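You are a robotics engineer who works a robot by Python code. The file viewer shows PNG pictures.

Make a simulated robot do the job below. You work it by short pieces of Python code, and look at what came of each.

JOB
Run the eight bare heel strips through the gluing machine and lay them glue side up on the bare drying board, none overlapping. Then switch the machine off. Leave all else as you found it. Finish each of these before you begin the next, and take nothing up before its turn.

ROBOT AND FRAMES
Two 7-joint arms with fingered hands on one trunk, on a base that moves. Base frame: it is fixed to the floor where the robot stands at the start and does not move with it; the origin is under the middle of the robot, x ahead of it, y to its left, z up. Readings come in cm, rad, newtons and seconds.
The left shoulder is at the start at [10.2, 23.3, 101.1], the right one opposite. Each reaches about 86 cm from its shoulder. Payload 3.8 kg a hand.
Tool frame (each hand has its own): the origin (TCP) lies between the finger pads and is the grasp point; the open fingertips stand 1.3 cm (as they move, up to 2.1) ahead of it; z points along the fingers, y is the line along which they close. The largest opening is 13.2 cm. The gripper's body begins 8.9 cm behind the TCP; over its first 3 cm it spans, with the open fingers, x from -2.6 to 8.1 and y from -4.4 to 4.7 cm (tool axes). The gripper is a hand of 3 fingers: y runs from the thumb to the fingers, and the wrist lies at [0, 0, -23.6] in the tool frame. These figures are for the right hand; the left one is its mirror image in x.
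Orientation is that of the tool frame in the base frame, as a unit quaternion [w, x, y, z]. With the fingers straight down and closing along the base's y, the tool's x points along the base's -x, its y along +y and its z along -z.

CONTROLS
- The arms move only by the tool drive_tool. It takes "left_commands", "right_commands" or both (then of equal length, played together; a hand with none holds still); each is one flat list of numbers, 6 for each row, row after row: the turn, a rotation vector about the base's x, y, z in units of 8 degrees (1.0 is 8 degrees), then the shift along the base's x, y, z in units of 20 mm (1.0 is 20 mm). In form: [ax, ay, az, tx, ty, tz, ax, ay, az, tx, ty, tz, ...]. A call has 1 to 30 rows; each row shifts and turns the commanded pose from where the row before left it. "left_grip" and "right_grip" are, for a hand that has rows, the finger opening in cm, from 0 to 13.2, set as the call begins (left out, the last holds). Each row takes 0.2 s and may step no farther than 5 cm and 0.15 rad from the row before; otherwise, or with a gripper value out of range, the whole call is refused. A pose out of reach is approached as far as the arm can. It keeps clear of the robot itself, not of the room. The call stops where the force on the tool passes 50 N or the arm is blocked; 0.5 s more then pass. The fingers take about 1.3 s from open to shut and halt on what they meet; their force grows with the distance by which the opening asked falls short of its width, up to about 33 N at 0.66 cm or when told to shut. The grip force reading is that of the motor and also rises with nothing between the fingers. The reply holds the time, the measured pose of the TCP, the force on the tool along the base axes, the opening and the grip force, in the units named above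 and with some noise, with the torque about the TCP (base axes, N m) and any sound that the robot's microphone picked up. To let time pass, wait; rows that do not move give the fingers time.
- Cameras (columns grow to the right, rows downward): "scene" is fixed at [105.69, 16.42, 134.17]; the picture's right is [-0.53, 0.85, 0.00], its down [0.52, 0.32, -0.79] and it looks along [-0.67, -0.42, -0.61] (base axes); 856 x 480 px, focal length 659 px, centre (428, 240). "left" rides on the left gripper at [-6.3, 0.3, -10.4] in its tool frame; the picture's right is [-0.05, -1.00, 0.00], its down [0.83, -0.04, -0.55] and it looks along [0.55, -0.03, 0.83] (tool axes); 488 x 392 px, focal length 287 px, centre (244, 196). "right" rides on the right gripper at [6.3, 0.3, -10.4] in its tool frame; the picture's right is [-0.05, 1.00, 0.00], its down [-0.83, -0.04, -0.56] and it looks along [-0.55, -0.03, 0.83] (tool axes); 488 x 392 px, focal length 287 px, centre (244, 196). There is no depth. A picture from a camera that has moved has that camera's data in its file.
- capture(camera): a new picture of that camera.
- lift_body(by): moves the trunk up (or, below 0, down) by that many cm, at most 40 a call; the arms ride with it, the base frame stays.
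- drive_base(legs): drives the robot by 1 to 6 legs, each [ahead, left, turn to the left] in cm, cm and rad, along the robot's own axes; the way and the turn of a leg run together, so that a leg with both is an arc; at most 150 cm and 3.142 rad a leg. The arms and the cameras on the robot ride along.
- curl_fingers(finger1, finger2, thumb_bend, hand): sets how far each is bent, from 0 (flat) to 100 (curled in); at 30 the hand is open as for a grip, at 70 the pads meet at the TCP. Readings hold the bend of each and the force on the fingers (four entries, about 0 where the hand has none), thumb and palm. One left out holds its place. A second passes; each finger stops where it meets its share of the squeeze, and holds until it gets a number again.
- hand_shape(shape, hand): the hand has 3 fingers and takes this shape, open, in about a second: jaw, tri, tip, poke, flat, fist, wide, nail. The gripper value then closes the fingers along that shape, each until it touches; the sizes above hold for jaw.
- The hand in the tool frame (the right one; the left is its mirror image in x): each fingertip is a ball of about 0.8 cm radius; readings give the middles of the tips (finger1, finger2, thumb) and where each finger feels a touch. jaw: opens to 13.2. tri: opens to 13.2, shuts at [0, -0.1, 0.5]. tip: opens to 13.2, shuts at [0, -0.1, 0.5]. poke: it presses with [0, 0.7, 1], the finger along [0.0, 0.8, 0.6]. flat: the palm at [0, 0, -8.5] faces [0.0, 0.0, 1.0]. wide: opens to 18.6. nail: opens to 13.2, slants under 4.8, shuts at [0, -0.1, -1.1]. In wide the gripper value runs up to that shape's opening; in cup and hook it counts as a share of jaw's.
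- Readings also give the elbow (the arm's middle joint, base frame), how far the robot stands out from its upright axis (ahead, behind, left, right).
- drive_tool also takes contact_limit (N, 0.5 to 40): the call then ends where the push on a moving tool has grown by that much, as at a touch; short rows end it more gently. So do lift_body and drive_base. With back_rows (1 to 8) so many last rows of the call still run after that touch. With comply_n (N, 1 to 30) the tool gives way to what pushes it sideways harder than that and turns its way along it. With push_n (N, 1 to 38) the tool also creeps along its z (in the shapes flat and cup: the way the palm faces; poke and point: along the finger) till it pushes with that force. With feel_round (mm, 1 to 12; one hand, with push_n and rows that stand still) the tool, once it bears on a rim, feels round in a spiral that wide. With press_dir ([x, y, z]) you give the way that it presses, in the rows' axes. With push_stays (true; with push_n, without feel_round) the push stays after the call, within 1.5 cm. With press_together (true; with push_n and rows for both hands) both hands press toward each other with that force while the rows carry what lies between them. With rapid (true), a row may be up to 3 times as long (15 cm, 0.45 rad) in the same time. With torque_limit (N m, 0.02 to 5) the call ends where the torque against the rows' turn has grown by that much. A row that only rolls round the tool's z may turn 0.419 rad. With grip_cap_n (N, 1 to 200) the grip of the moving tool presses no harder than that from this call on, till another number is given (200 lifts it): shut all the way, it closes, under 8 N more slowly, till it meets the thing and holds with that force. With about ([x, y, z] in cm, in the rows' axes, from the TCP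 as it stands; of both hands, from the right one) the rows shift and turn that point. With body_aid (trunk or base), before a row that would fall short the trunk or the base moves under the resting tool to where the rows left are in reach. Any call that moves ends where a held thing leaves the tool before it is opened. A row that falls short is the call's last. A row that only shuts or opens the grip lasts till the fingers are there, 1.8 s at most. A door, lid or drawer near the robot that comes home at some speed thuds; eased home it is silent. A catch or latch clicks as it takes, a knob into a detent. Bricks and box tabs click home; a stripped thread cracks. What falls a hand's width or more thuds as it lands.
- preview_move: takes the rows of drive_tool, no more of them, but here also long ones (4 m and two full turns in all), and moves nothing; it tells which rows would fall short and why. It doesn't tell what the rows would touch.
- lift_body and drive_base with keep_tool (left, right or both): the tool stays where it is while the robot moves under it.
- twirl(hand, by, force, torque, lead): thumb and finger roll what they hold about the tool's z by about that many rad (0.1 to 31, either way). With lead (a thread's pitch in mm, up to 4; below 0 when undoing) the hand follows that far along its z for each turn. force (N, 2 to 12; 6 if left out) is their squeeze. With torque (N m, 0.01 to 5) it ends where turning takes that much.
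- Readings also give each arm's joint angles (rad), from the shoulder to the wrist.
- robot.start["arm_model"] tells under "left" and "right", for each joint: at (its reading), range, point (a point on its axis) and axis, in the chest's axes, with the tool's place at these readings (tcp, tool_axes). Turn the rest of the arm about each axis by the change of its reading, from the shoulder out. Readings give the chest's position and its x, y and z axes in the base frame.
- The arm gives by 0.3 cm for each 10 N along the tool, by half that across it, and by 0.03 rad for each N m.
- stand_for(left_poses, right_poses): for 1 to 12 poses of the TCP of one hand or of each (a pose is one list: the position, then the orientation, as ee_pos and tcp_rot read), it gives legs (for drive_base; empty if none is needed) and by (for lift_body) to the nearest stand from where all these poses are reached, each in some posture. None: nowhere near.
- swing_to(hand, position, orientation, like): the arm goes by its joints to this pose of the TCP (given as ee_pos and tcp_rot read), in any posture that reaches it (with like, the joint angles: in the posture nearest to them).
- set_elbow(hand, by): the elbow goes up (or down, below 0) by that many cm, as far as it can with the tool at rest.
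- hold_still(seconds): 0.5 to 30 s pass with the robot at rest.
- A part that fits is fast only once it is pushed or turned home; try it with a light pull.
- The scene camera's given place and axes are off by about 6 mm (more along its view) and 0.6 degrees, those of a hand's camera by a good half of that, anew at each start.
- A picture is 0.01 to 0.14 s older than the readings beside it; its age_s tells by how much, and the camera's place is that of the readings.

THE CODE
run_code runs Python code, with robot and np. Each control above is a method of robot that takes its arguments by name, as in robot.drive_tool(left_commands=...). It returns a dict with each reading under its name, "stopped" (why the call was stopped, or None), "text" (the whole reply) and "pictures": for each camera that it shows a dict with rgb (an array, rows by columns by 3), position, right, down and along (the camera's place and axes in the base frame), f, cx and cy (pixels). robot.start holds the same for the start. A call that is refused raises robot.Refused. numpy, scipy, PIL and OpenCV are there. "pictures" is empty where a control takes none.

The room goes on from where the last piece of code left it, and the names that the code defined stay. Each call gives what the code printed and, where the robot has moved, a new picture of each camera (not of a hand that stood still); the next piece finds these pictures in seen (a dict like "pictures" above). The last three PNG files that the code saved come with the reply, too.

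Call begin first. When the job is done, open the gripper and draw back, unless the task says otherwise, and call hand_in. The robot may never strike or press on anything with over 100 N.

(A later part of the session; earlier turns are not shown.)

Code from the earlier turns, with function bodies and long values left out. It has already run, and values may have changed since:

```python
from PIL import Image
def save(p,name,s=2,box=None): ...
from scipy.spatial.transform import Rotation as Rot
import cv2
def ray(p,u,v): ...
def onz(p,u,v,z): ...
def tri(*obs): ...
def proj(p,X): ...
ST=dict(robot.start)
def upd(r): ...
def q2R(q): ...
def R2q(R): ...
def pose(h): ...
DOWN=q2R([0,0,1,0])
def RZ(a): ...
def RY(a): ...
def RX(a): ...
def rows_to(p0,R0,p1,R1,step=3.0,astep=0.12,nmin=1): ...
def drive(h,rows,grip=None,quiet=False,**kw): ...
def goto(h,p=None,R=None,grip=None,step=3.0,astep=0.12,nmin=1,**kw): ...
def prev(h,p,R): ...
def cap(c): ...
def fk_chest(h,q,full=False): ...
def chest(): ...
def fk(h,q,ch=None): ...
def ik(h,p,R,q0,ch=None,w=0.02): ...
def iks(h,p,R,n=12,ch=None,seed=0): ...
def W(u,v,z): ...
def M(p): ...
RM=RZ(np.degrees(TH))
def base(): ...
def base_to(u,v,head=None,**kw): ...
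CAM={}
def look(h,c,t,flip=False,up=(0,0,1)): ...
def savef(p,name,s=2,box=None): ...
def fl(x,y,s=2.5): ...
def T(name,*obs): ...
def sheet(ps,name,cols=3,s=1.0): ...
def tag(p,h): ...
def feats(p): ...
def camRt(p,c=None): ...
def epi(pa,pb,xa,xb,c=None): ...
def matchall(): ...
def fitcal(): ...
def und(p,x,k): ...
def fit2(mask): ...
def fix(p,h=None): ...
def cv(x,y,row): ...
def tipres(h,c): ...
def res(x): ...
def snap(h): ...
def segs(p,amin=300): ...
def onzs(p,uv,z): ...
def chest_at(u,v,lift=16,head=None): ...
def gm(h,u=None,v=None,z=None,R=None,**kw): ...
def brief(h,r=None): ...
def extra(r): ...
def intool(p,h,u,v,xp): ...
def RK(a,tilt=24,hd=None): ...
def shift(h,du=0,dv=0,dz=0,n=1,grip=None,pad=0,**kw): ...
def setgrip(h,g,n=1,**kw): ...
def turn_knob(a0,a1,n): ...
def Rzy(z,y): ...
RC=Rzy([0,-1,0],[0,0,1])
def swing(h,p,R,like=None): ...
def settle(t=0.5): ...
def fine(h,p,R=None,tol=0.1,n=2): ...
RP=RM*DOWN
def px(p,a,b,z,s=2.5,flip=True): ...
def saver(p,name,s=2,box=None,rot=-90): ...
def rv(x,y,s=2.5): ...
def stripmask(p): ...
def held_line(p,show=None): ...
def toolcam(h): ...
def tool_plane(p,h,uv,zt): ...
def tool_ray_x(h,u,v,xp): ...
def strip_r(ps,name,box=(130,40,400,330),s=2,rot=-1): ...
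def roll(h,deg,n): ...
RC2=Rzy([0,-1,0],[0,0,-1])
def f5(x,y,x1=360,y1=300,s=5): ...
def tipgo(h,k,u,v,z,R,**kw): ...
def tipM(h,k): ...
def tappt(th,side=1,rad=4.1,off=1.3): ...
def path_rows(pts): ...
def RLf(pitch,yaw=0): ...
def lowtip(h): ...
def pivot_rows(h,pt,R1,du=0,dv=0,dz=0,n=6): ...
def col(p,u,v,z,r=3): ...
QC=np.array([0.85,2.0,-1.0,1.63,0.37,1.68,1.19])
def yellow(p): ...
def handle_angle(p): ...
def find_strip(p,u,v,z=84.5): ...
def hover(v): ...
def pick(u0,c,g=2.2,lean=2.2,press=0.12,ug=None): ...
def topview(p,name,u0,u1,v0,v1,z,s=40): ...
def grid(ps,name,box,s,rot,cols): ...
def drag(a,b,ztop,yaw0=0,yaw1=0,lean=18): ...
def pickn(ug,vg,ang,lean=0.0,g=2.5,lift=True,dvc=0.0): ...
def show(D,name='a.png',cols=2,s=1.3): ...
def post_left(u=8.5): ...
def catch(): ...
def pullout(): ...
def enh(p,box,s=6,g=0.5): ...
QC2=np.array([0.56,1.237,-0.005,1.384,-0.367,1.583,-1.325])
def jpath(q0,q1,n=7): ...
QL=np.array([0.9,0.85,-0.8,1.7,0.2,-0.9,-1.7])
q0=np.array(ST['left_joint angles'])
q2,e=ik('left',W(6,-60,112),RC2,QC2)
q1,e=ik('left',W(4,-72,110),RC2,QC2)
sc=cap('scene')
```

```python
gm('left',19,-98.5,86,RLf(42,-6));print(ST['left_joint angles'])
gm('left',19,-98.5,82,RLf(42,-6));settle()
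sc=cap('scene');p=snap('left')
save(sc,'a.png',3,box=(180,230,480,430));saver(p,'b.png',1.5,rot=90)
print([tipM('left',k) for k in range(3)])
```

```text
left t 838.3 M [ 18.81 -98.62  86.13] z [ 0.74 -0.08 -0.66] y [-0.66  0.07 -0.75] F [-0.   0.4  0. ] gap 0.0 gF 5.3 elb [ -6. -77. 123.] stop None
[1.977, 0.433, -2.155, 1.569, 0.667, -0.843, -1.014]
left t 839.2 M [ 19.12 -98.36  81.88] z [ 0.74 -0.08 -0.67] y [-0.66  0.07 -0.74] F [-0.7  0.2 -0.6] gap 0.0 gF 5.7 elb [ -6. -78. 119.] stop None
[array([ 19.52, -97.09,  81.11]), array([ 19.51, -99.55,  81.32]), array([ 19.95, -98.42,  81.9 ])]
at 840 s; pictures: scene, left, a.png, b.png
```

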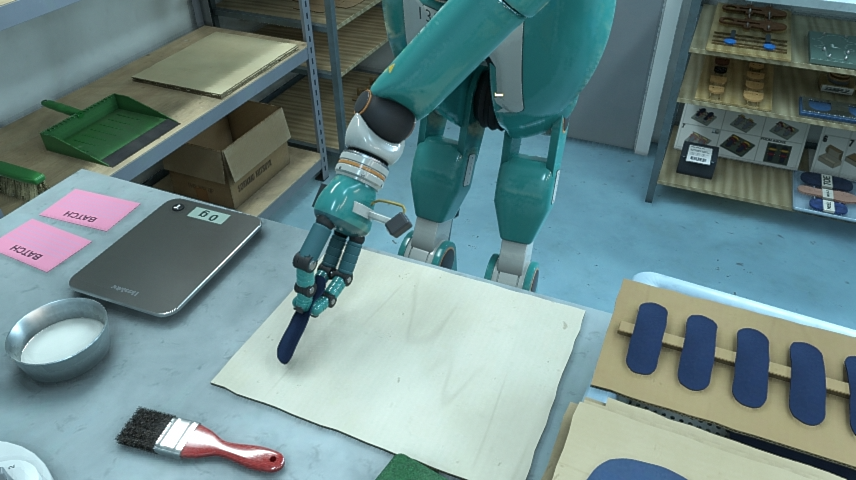

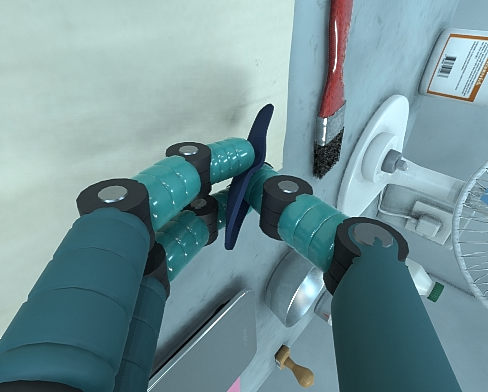

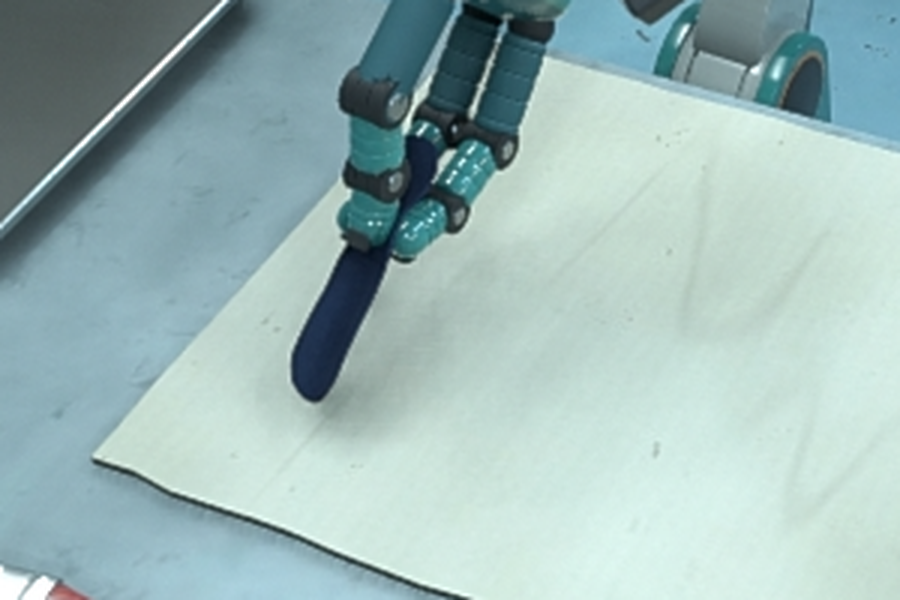

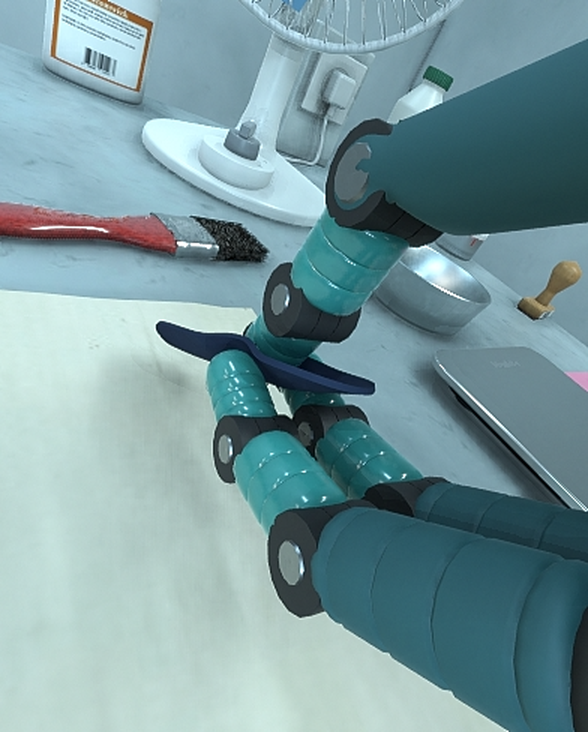

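```python
def scrop(ps,name,u,v,z=77,half=(90,75),s=2.5):
    ims=[]
    for q in ps:
        x,y=proj(q,W(u,v,z));x=int(np.clip(x,half[0],856-half[0]));y=int(np.clip(y,half[1],480-half[1]))
        ims.append(np.asarray(q['rgb'])[y-half[1]:y+half[1],x-half[0]:x+half[0]])
    while len(ims)%3: ims.append(np.zeros_like(ims[0]))
    a=np.vstack([np.hstack(ims[i:i+3]) for i in range(0,len(ims),3)])
    Image.fromarray(a).resize((int(a.shape[1]*s),int(a.shape[0]*s)),Image.LANCZOS).save(name)
shift('left',dz=-1.6,n=2,quiet=True)
shift('left',dz=-2.0,du=-0.8,n=6,contact_limit=3)
S=[cap('scene')];Lp=[snap('left')]
shift('left',dz=0.9,du=0.6,grip=2.5,pad=2,grip_cap_n=200);S.append(cap('scene'));Lp.append(snap('left'))
scrop(S,'a.png',19,-98.5);strip_r(Lp,'b.png',box=(100,40,400,330),rot=1)
```

```text
left t 844.4 M [ 18.37 -98.46  78.4 ] z [ 0.74 -0.08 -0.67] y [-0.66  0.07 -0.74] F [-0.4 -0.6 -0.4] gap 0.0 gF 5.6 elb [ -7. -78. 117.] stop None
left t 845.6 M [ 18.95 -98.38  79.46] z [ 0.74 -0.08 -0.67] y [-0.66  0.07 -0.74] F [-0.2 -0.4 -0.3] gap 2.51 gF 0.1 elb [ -6. -78. 117.] stop None
at 846 s; pictures: scene, left, a.png, b.png
```

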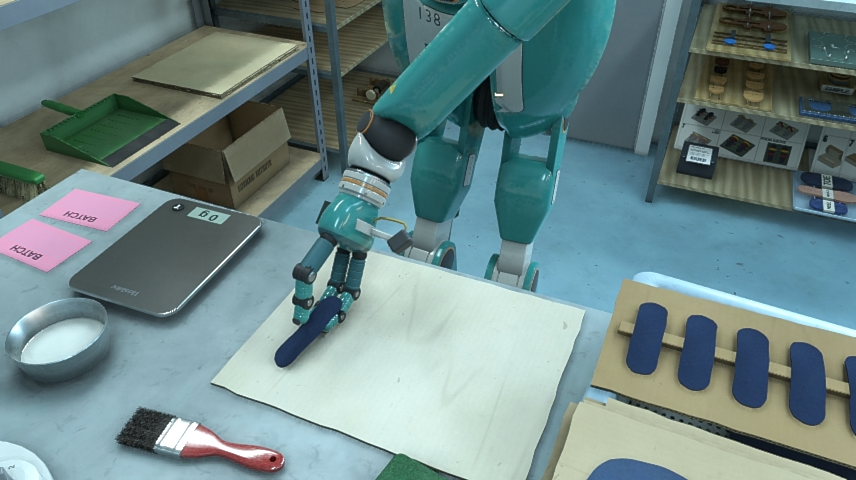

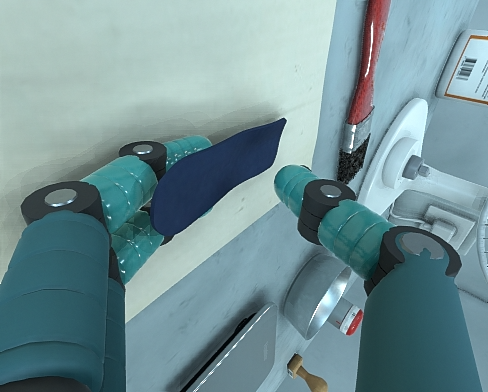

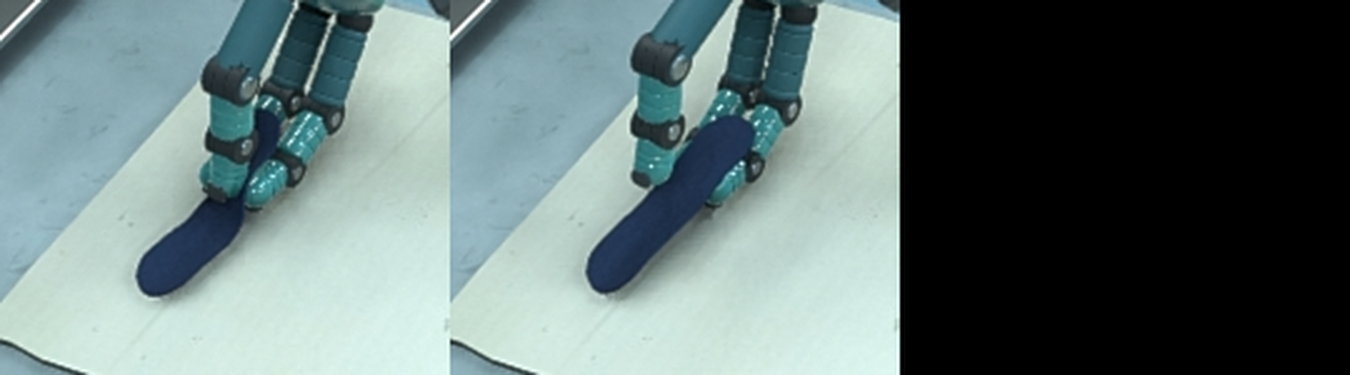

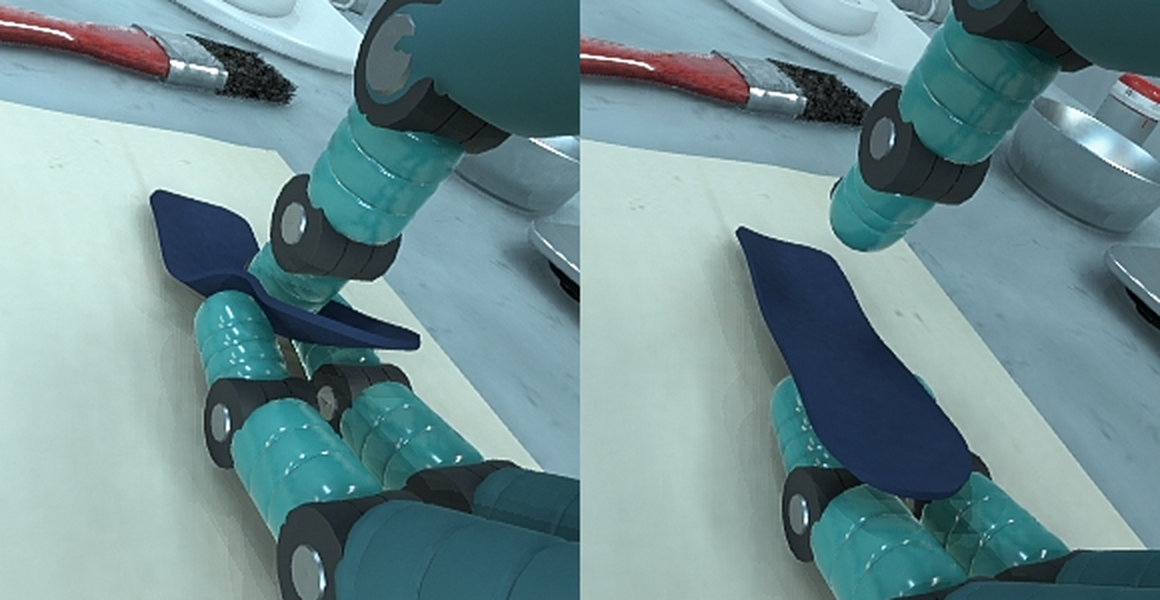

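```python
drive('left',pivot_rows('left',lowtip('left'),RLf(66,-6),du=0.3,n=6));S=[cap('scene')];Lp=[snap('left')]
print([tipM('left',k) for k in range(3)])
shift('left',du=-2.2,n=3,quiet=True);S.append(cap('scene'));Lp.append(snap('left'))
shift('left',du=-2.2,n=3);S.append(cap('scene'));Lp.append(snap('left'))
scrop(S,'a.png',19,-98.5);strip_r(Lp,'b.png',box=(100,40,400,330),rot=1,s=1.6)
```

```text
left t 849.5 M [ 19.96 -98.47  78.68] z [ 0.4  -0.03 -0.92] y [-0.91  0.09 -0.4 ] F [-0.2 -0.8  0. ] gap 2.5 gF 0.0 elb [ -7. -79. 117.] stop None
[array([ 18.35, -97.09,  77.33]), array([ 18.21, -99.42,  77.38]), array([ 22.08, -98.68,  79.16])]
left t 852.1 M [ 15.5  -98.59  78.72] z [ 0.4  -0.03 -0.91] y [-0.91  0.09 -0.4 ] F [-0.2  0.1  0. ] gap 2.5 gF 0.1 elb [ -6. -79. 120.] stop None
at 852 s; pictures: scene, left, a.png, b.png
```

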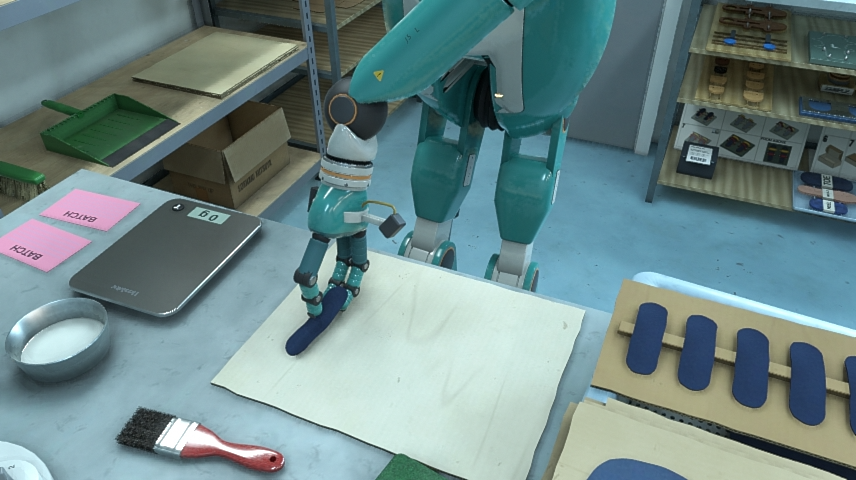

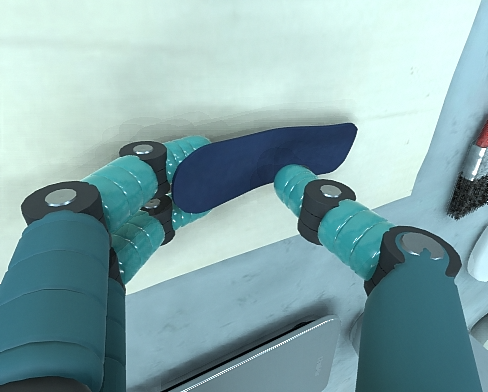

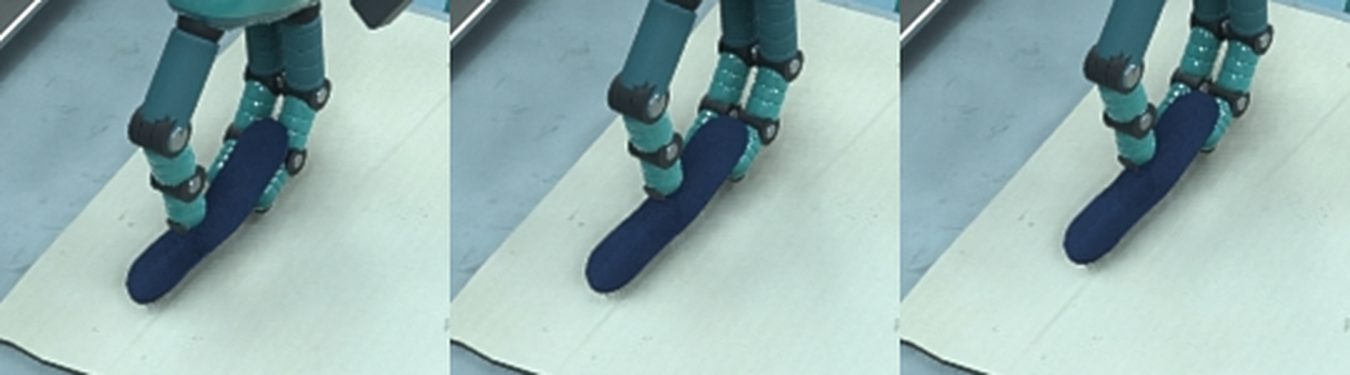

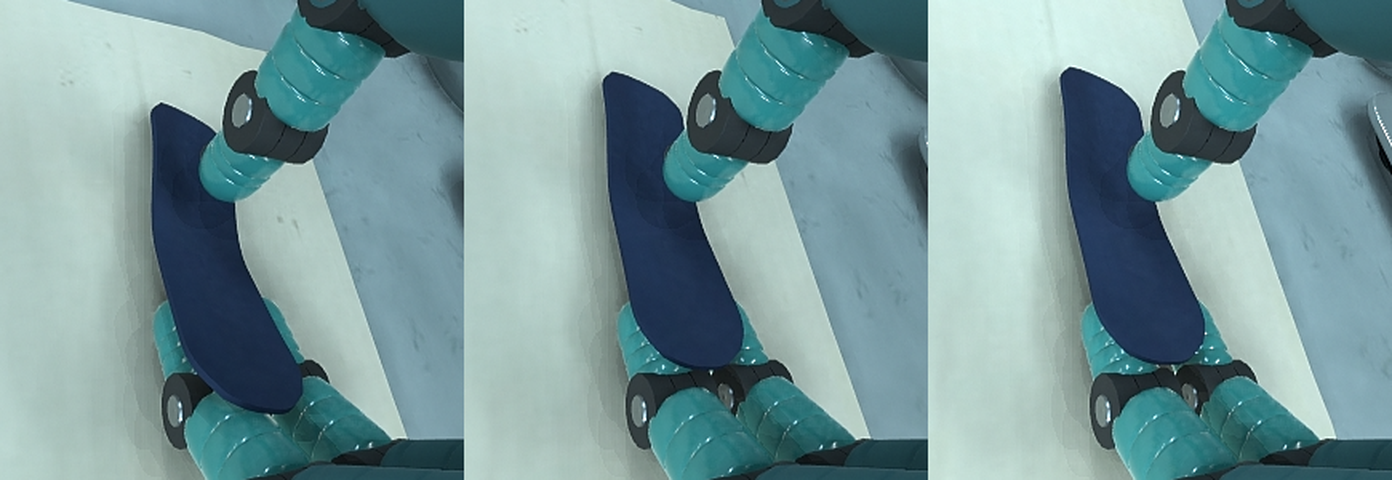

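```python
shift('left',du=2.2,n=3,quiet=True);S=[cap('scene')];Lp=[snap('left')]
drive('left',pivot_rows('left',lowtip('left'),RLf(84,-6),du=0.0,dz=0.1,n=6));S.append(cap('scene'));Lp.append(snap('left'))
print([tipM('left',k) for k in range(3)])
shift('left',du=-0.3,n=2,pad=1,grip=5);S.append(cap('scene'));Lp.append(snap('left'))
print([tipM('left',k) for k in range(3)])
scrop(S,'a.png',19,-98.5);strip_r(Lp,'b.png',box=(100,40,400,330),rot=1,s=1.6)
```

```text
left t 857.3 M [ 17.88 -98.54  78.11] z [ 0.1  -0.01 -0.99] y [-0.99  0.11 -0.1 ] F [-0.7  0.3  0.6] gap 2.5 gF 0.1 elb [ -7. -82. 113.] stop None
[array([ 15.96, -97.12,  77.34]), array([ 15.8 , -99.45,  77.38]), array([ 20.05, -98.78,  77.92])]
left t 858.4 M [ 17.68 -98.45  78.27] z [ 0.1  -0.01 -0.99] y [-0.99  0.11 -0.1 ] F [ 0.3  0.3 -0.4] gap 4.85 gF 0.0 elb [ -7. -82. 113.] stop None
[array([ 14.64, -96.95,  77.44]), array([ 14.35, -99.23,  77.47]), array([ 21.12, -98.78,  78.21])]
at 859 s; pictures: scene, left, a.png, b.png
```

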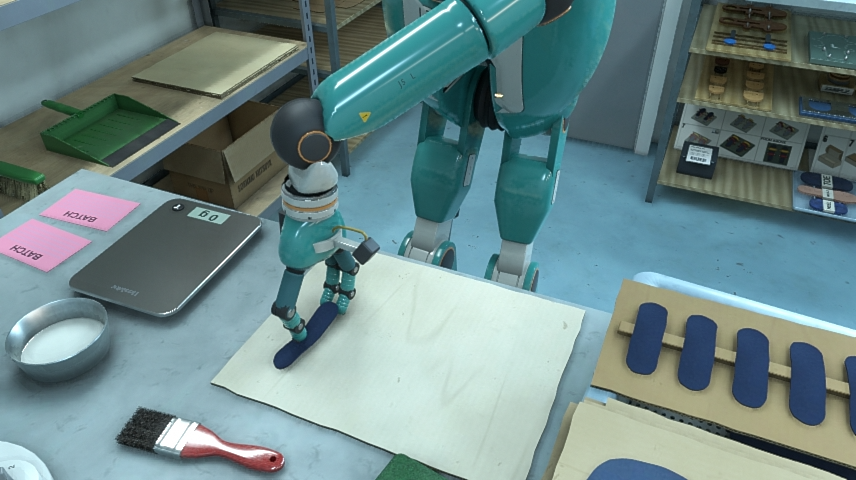

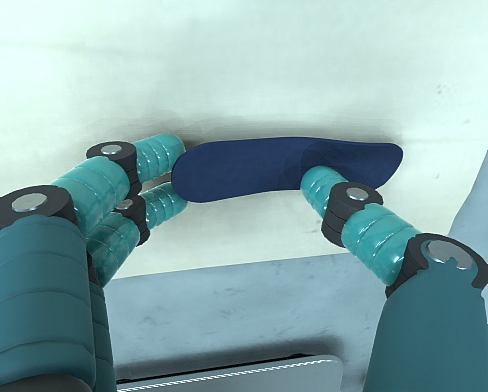

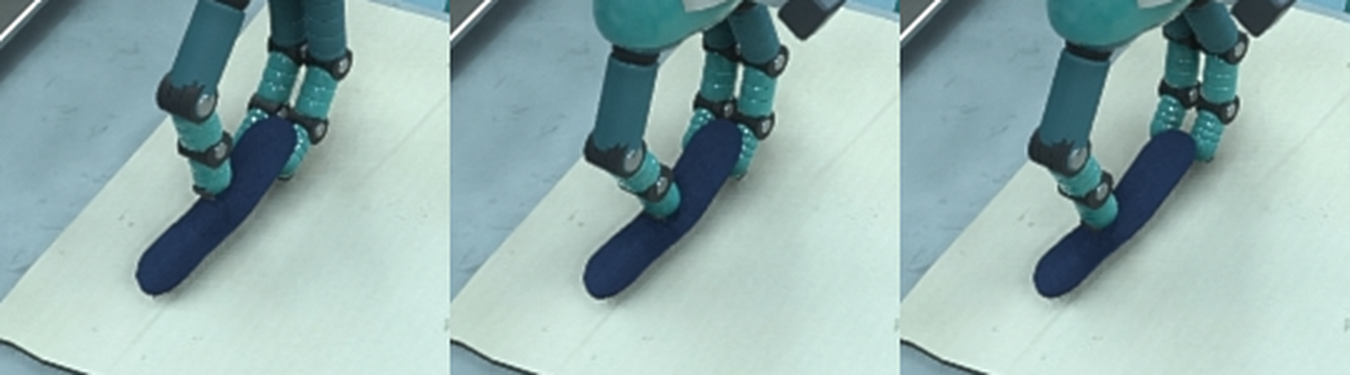

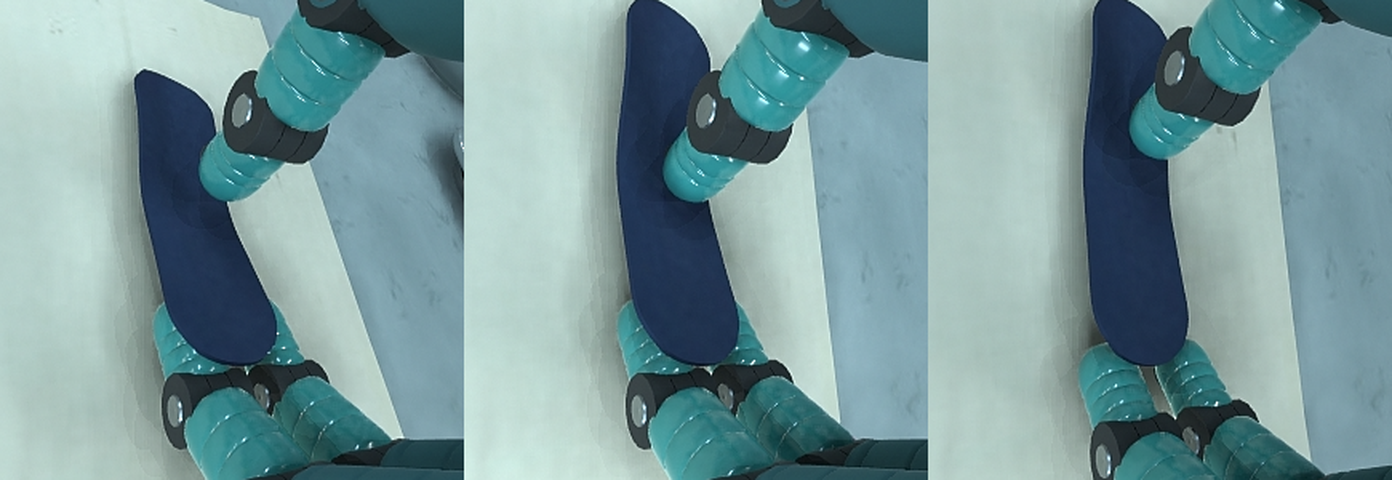

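```python
shift('left',du=-0.4,n=2,pad=1,grip=7.5);S=[cap('scene')];Lp=[snap('left')]
shift('left',dz=6,n=3,quiet=True);settle();Lp.append(snap('left'))
sc=cap('scene');S.append(sc)
scrop(S,'a.png',19,-98.5);topview(sc,'b.png',-2,36,-110,-60,76.2,s=22)
print(col(sc,20,-97.7,76.3,2),col(sc,9,-56.6,84.6,2),col(sc,14,-56.6,84.6,2))
```

```text
left t 861.7 M [ 17.31 -98.48  78.31] z [ 0.1  -0.01 -0.99] y [-0.99  0.11 -0.1 ] F [ 0.4  0.  -0.3] gap 7.73 gF 0.0 elb [ -7. -81. 113.] stop None
[39. 59. 92.] [ 42.  65. 102.] [38. 59. 92.]
at 864 s; pictures: scene, left, a.png, b.png
```

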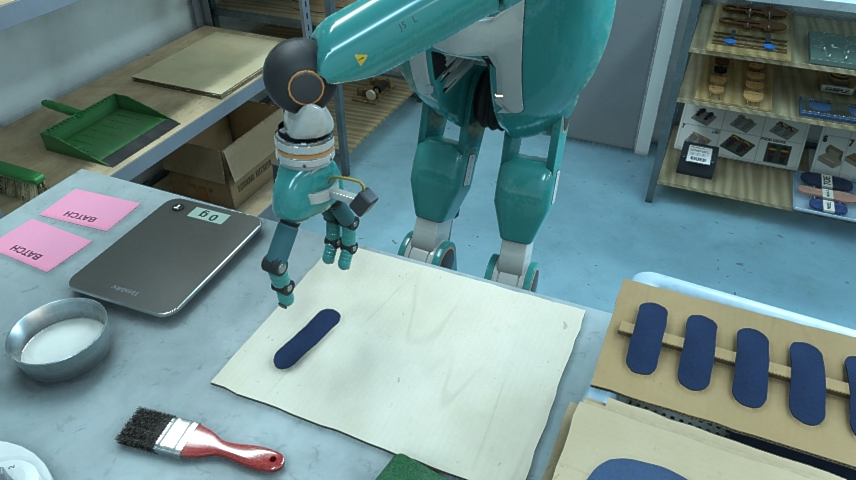

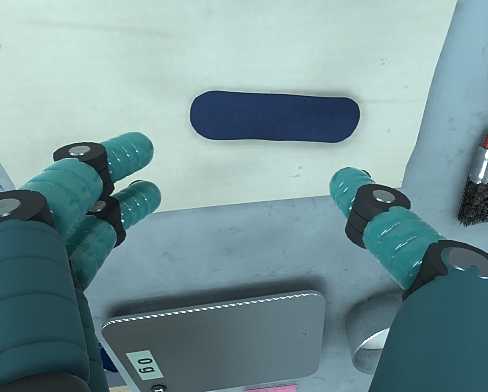

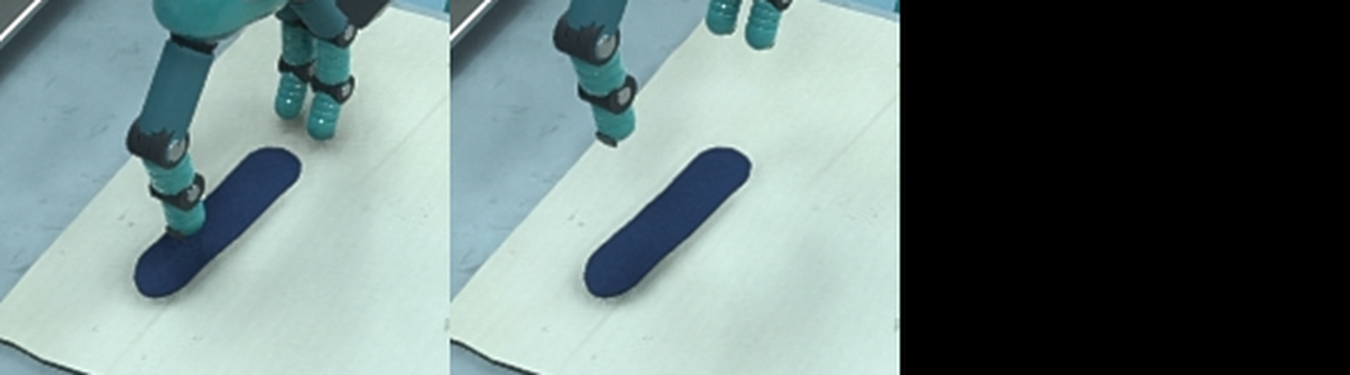

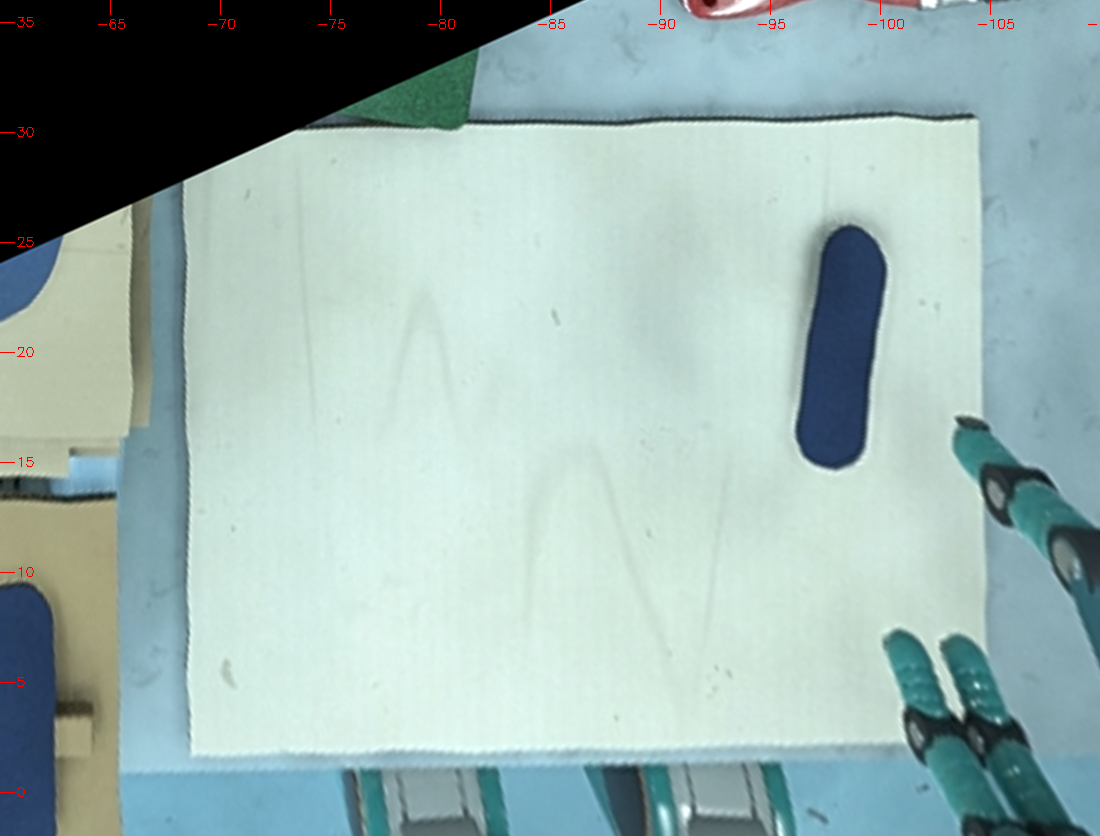

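```python
gm('left',14,-88,102,RLf(50,-30),grip=4.0);q0=np.array(ST['left_joint angles']);print(q0)
q1,e=ik('left',W(2,-68,113),RC,QC);print(q1,e);jpath(q0,q1)
prev('left',W(2,-68,113),RC2)
```

```text
left t 867.8 M [ 14.01 -87.97 102.19] z [ 0.56 -0.32 -0.76] y [-0.66  0.38 -0.65] F [-0.2  0.1  0.7] gap 4.0 gF 0.0 elb [-15. -58. 132.] stop None
[ 2.15  1.15 -1.96  1.95  1.28 -0.59 -2.18]
[ 1.07  1.57 -1.04  1.38  0.15  1.5   1.35] 2.049227908866149e-05
   [ 13.93 -87.89 102.08] [ 0.56 -0.32 -0.76] [-0.66  0.38 -0.65] [-15. -58. 132.]
   [ 18.21 -90.25 106.87] [ 0.63 -0.59 -0.5 ] [-0.73 -0.23 -0.64] [-16. -55. 128.]
   [ 19.92 -88.89 112.05] [ 0.62 -0.75 -0.22] [-0.78 -0.57 -0.26] [-17. -53. 125.]
   [ 18.74 -85.   115.75] [ 0.53 -0.85  0.01] [-0.83 -0.52  0.2 ] [-19. -50. 122.]
   [ 14.95 -79.89 116.99] [ 0.38 -0.92  0.12] [-0.78 -0.24  0.58] [-21. -48. 120.]
   [  9.18 -74.23 115.76] [ 0.2  -0.97  0.11] [-0.5  -0.    0.87] [-24. -46. 119.]
   [  2. -68. 113.] [-0. -1.  0.] [ 0. -0.  1.] [-27. -45. 119.]
every row is in reach
left fingertips at the last pose, as now bent (base frame): [[44.9, 1.5, 110.1], [42.5, 1.2, 110.1], [43.7, 1.4, 115.8]]
at 868 s; pictures: scene, left
```

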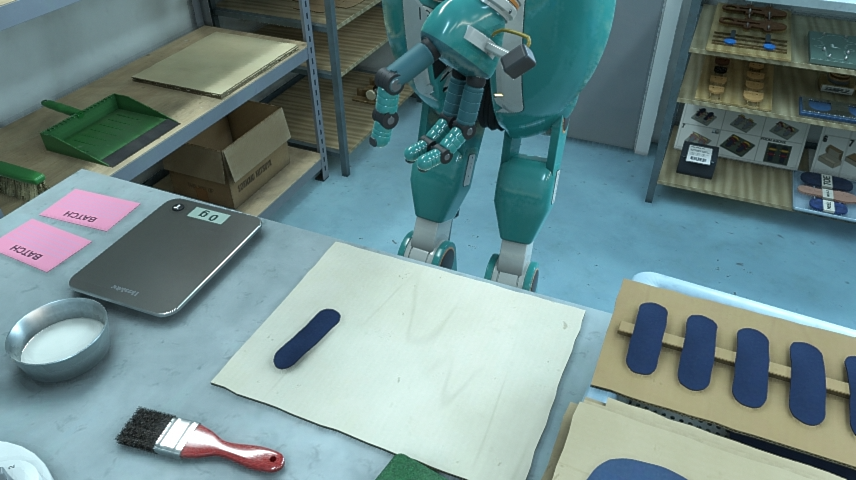

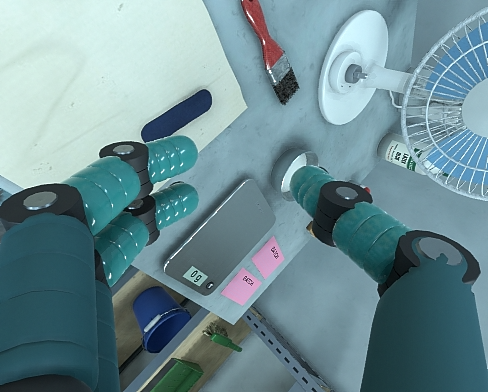

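```python
swing('left',W(2,-68,113),RC,q1)
base_to(-37,-13)
brief('left');brief('right')
gm('right',20,-45,97,RP,grip=9);settle()
p=snap('right');savef(p,'a.png',2)
```

```text
left t 874.8 M [  2.16 -67.96 112.95] z [-0. -1. -0.] y [-0. -0.  1.] F [0.6 0.1 0.6] gap 4.0 gF 0.1 elb [-28. -45. 119.] stop None
   q [1.04, 1.571, -1.0, 1.384, 0.141, 1.497, 1.36]
base [-37.   -12.16   0.  ] 0.133 stop None t 882.6
left t 882.6 M [  8.01  18.99 113.05] z [ 0. -1.  0.] y [0. 0. 1.] F [-0.7 -1.2 -0.5] gap 4.0 gF 0.0 elb [-21.  42. 119.] stop None
right t 882.6 M [ -5.94 -35.38 114.17] z [ 0. -0. -1.] y [ 0.01  1.   -0.  ] F [ 1.2 -0.3 -0.8] gap 3.87 gF 0.1 elb [-22. -61. 137.] stop None
right t 885.4 M [ 19.91 -44.97  97.02] z [-0.01  0.   -1.  ] y [-0.  1.  0.] F [-0.5  0.6  0.4] gap 8.76 gF 0.1 elb [ -8. -54. 128.] stop None
at 886 s; pictures: scene, right, left, a.png
```

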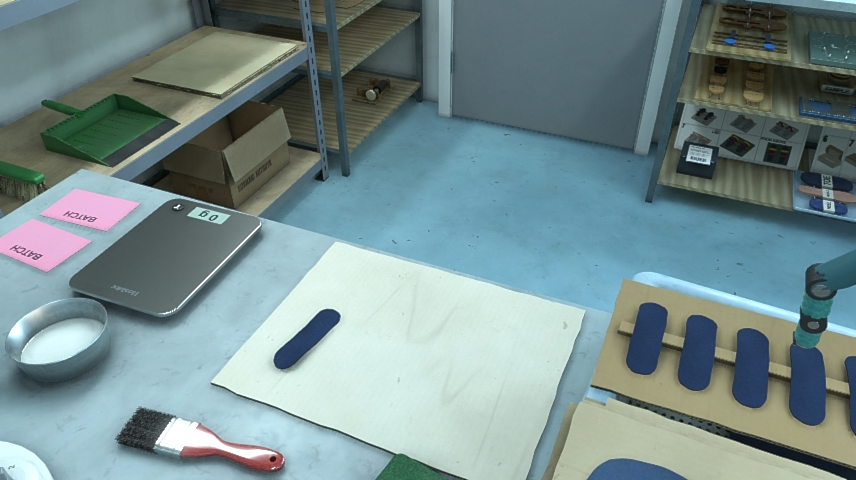

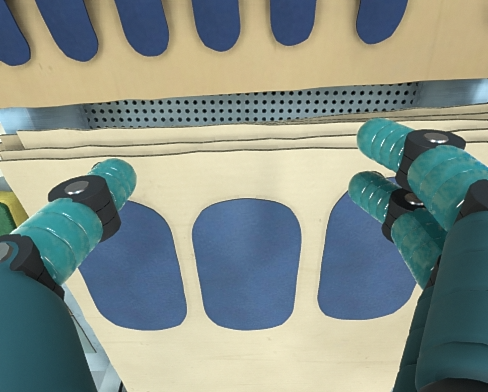

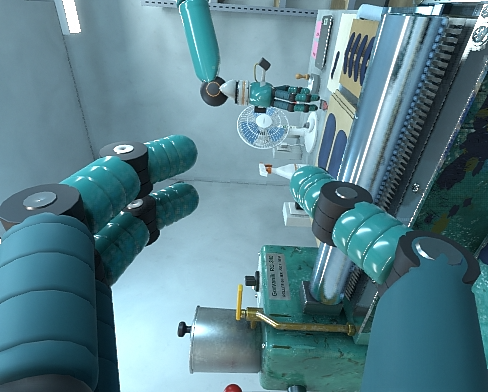

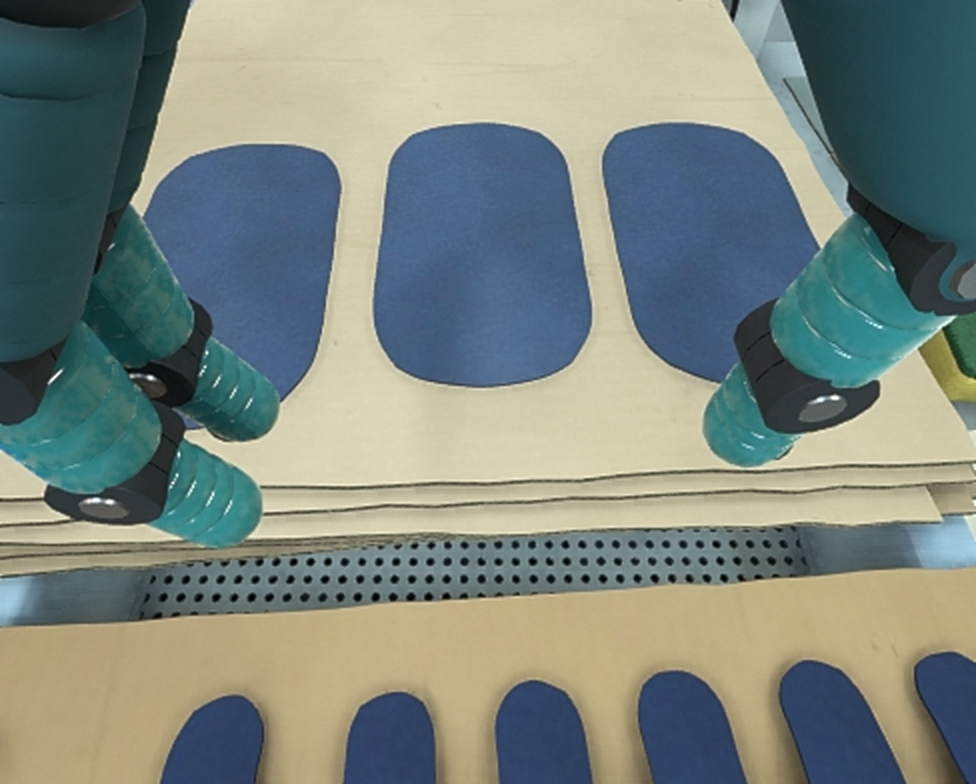

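```python
gm('right',8.3,-35.6,93,RP,grip=3.7,quiet=True);settle(1.0)
u0,c=hover(-35.6)
ang=np.degrees(np.arctan(c[0]));ug=u0+2.6;vg=np.polyval(c,ug)+0.07
print(ug,vg,ang)
D=pickn(ug,vg,ang,g=2.5)
show(D)
```

```text
strip u 5.92 16.55 v@8.3 -35.53 ang -0.7 w 2.76 2.92
8.520550446038607 -35.45904620008567 -0.7238579916980096
right t 896.2 M [  8.52 -35.58  85.86] z [ 0. -0. -1.] y [ 0.01  1.   -0.  ] F [ 0.5 -0.2 -0.6] gap 3.78 gF 0.1 elb [ -7. -54. 126.] stop None
   >> stopped in row 9 (right hand): the force on the tool changed by as much as was asked; the commanded pose now lies on the row's line, as far along as the tool got
right t 899.5 M [  8.35 -35.5   83.7 ] z [ 0. -0. -1.] y [ 0.01  1.   -0.  ] F [ 0.2 -0.3  0.4] gap 3.79 gF 0.1 elb [ -7. -54. 125.] stop stopped in row 9 (right hand): the force on the tool changed by as much as was asked; the commanded pose now lies on the row's line, as far along as the tool got
right t 900.1 M [  8.35 -35.51  83.74] z [ 0. -0. -1.] y [ 0.01  1.   -0.  ] F [ 0.3 -0.8  0.6] gap 3.79 gF 0.1 elb [ -7. -54. 125.] stop None
[0.3, 0.4, 0.1, 0.0, 0.1, 0.0] [array([  7.14, -32.84,  84.88]), array([  9.61, -32.83,  84.87]), array([  8.32, -38.24,  84.93])]
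right t 902.1 M [  8.35 -35.5   83.71] z [ 0. -0. -1.] y [ 0.01  1.   -0.  ] F [ 0.9 -1.1  0.5] gap 2.21 gF 1.2 elb [ -7. -54. 125.] stop None
[0.0, 0.0, 0.0, 0.1, 0.0, 0.1] [array([  7.15, -33.83,  84.91]), array([  9.57, -33.86,  84.79]), array([  8.35, -37.7 ,  84.91])]
right t 903.9 M [  8.36 -35.41  86.77] z [ 0. -0. -1.] y [ 0.01  1.   -0.  ] F [ 1.5  0.5 -0.6] gap 2.14 gF 0.8 elb [ -8. -55. 127.] stop None
at 905 s; pictures: scene, right, a.png
```

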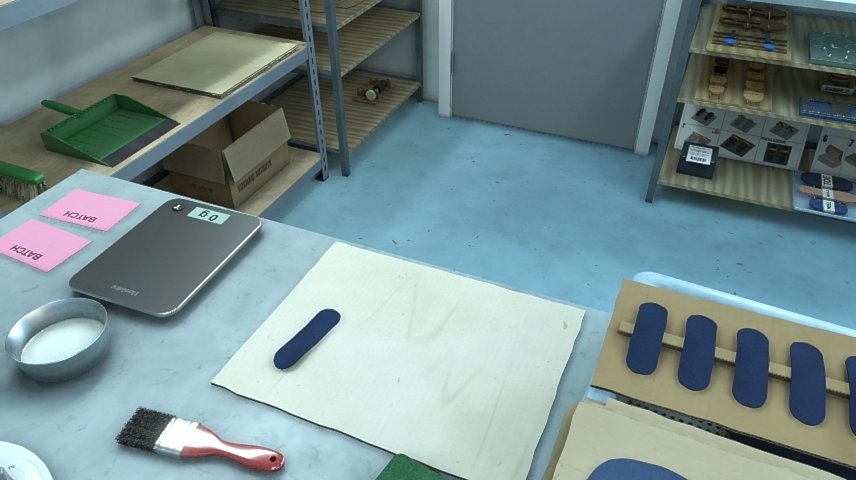

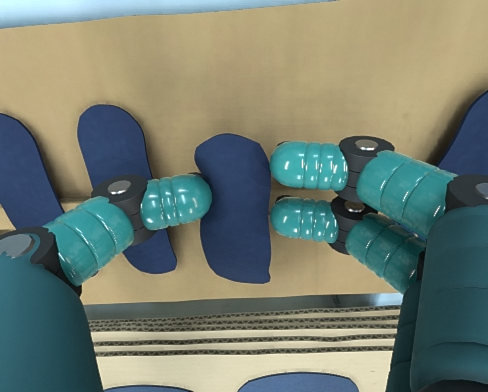

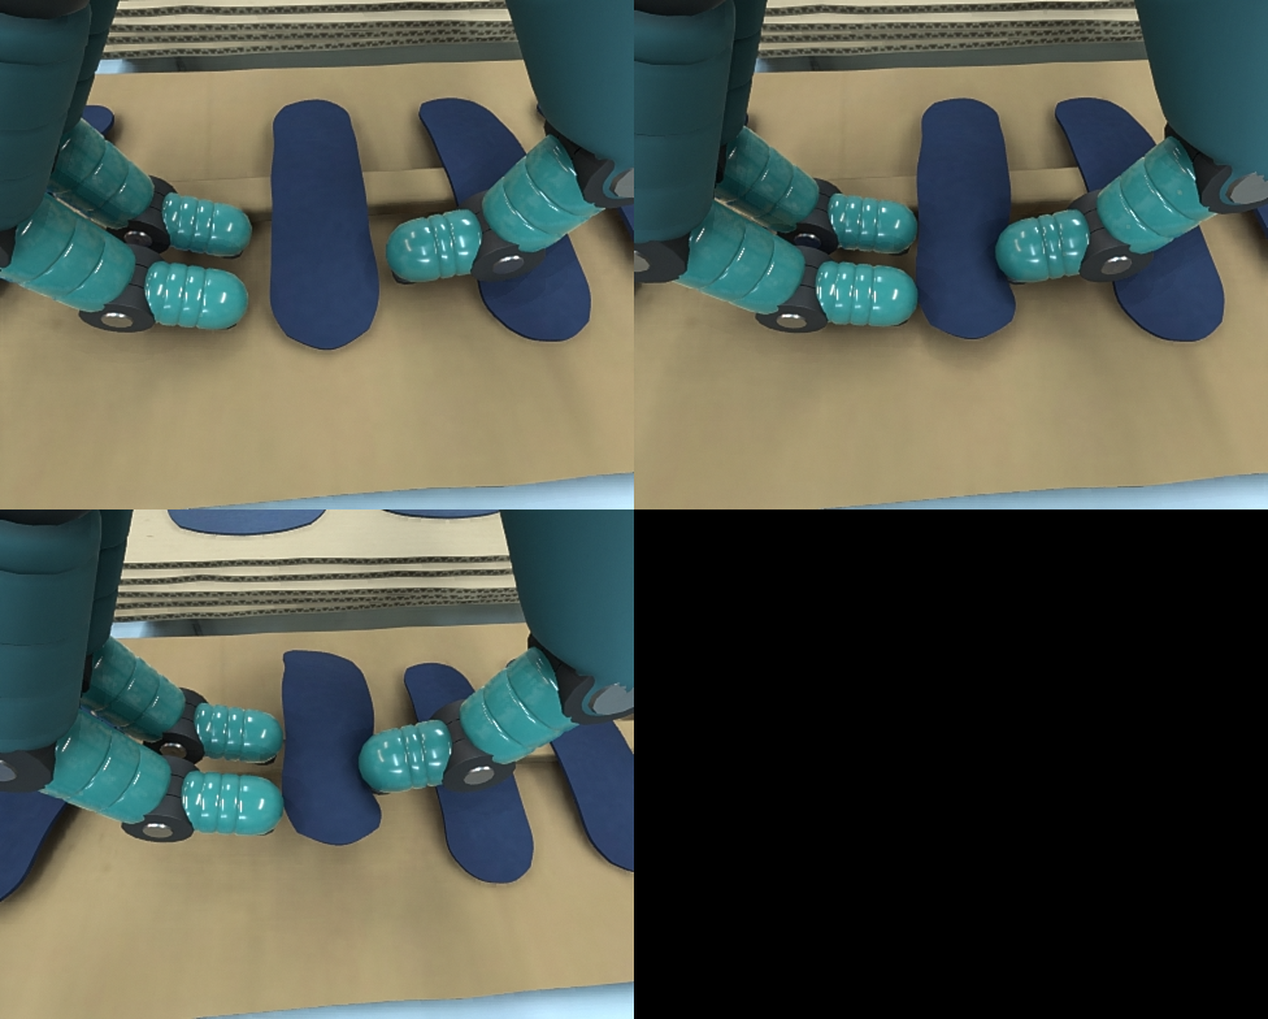

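```python
def leadrow(p):
    m=cv2.morphologyEx(stripmask(p),cv2.MORPH_OPEN,np.ones((5,5),np.uint8))
    n,lab=cv2.connectedComponents(m);k=lab[195,243]
    if k==0: return None
    ys,xs=np.nonzero(lab==k);y1=ys.max();y0=ys.min()
    return (round(xs[ys>=y1-6].mean(),1),int(y1)),(round(xs[ys<=y0+6].mean(),1),int(y0))
D=[snap('right')];print(leadrow(D[-1]))
shift('right',dz=2,n=2,quiet=True);settle(1.5);D.append(snap('right'));print(leadrow(D[-1]),ST['right_finger_gap'])
shift('right',dv=2,n=1,quiet=True);shift('right',dv=-2,n=1,quiet=True);settle(1.0);D.append(snap('right'));print(leadrow(D[-1]),ST['right_finger_gap'])
show(D,cols=3,s=1.0)
```

```text
((np.float64(248.7), 281), (np.float64(228.3), 135))
((np.float64(248.4), 282), (np.float64(228.3), 135)) 2.14
((np.float64(249.1), 281), (np.float64(228.4), 135)) 2.14
at 913 s; pictures: scene, right, a.png
```

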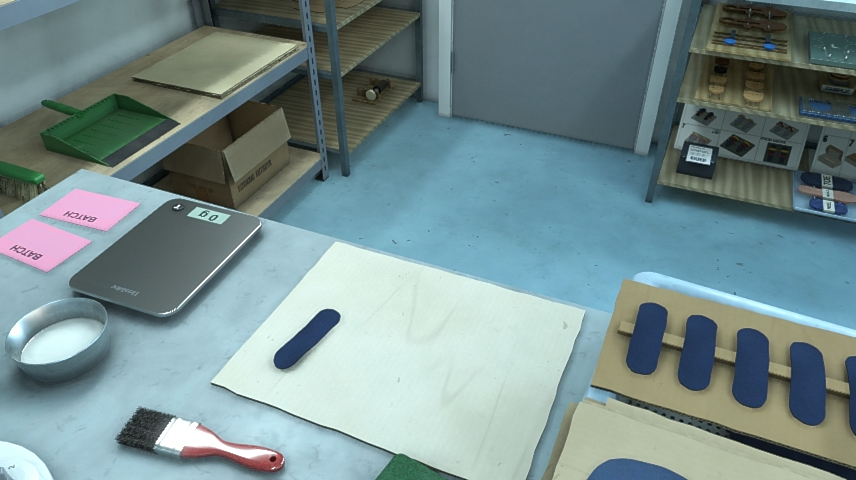

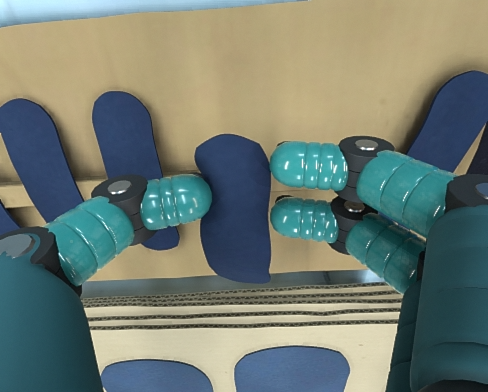

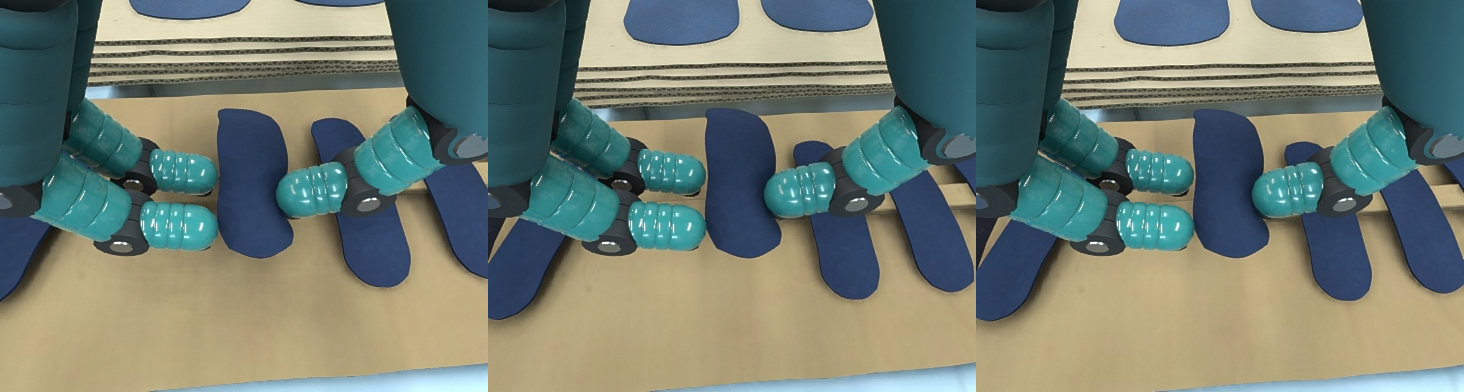

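```python
def tofeed():
    gm('right',z=104,quiet=True)
    gm('right',8.5,-16,105,RM*RX(-7)*RZ(90)*DOWN,quiet=True)
    gm('left',4,18,112,RC,quiet=True)
    settle()
    pr=snap('right');pl=snap('left')
    print(leadrow(pr));held_line(pr)
    x,y=proj(pl,W(8.5,-12,104.5));x=int(x);y=int(y)
    saver(pl,'b.png',8,box=(x-35,y-40,x+35,y+40));print('box',(x-35,y-40,x+35,y+40))
    savef(pr,'a.png',1.5)
    return pr,pl
pr,pl=tofeed()
```

```text
((np.float64(246.0), 276), (np.float64(263.3), 122))
held: ext -6.46 2.14 centre [ 0.95 -0.3  -0.33 -0.52 -0.46 -0.38 -0.17] w [0.38 2.84 2.66 3.21 3.37 3.2  2.88] angle -6.4 y0 -0.89
box (261, 64, 331, 144)
at 922 s; pictures: scene, right, left, b.png, a.png
```

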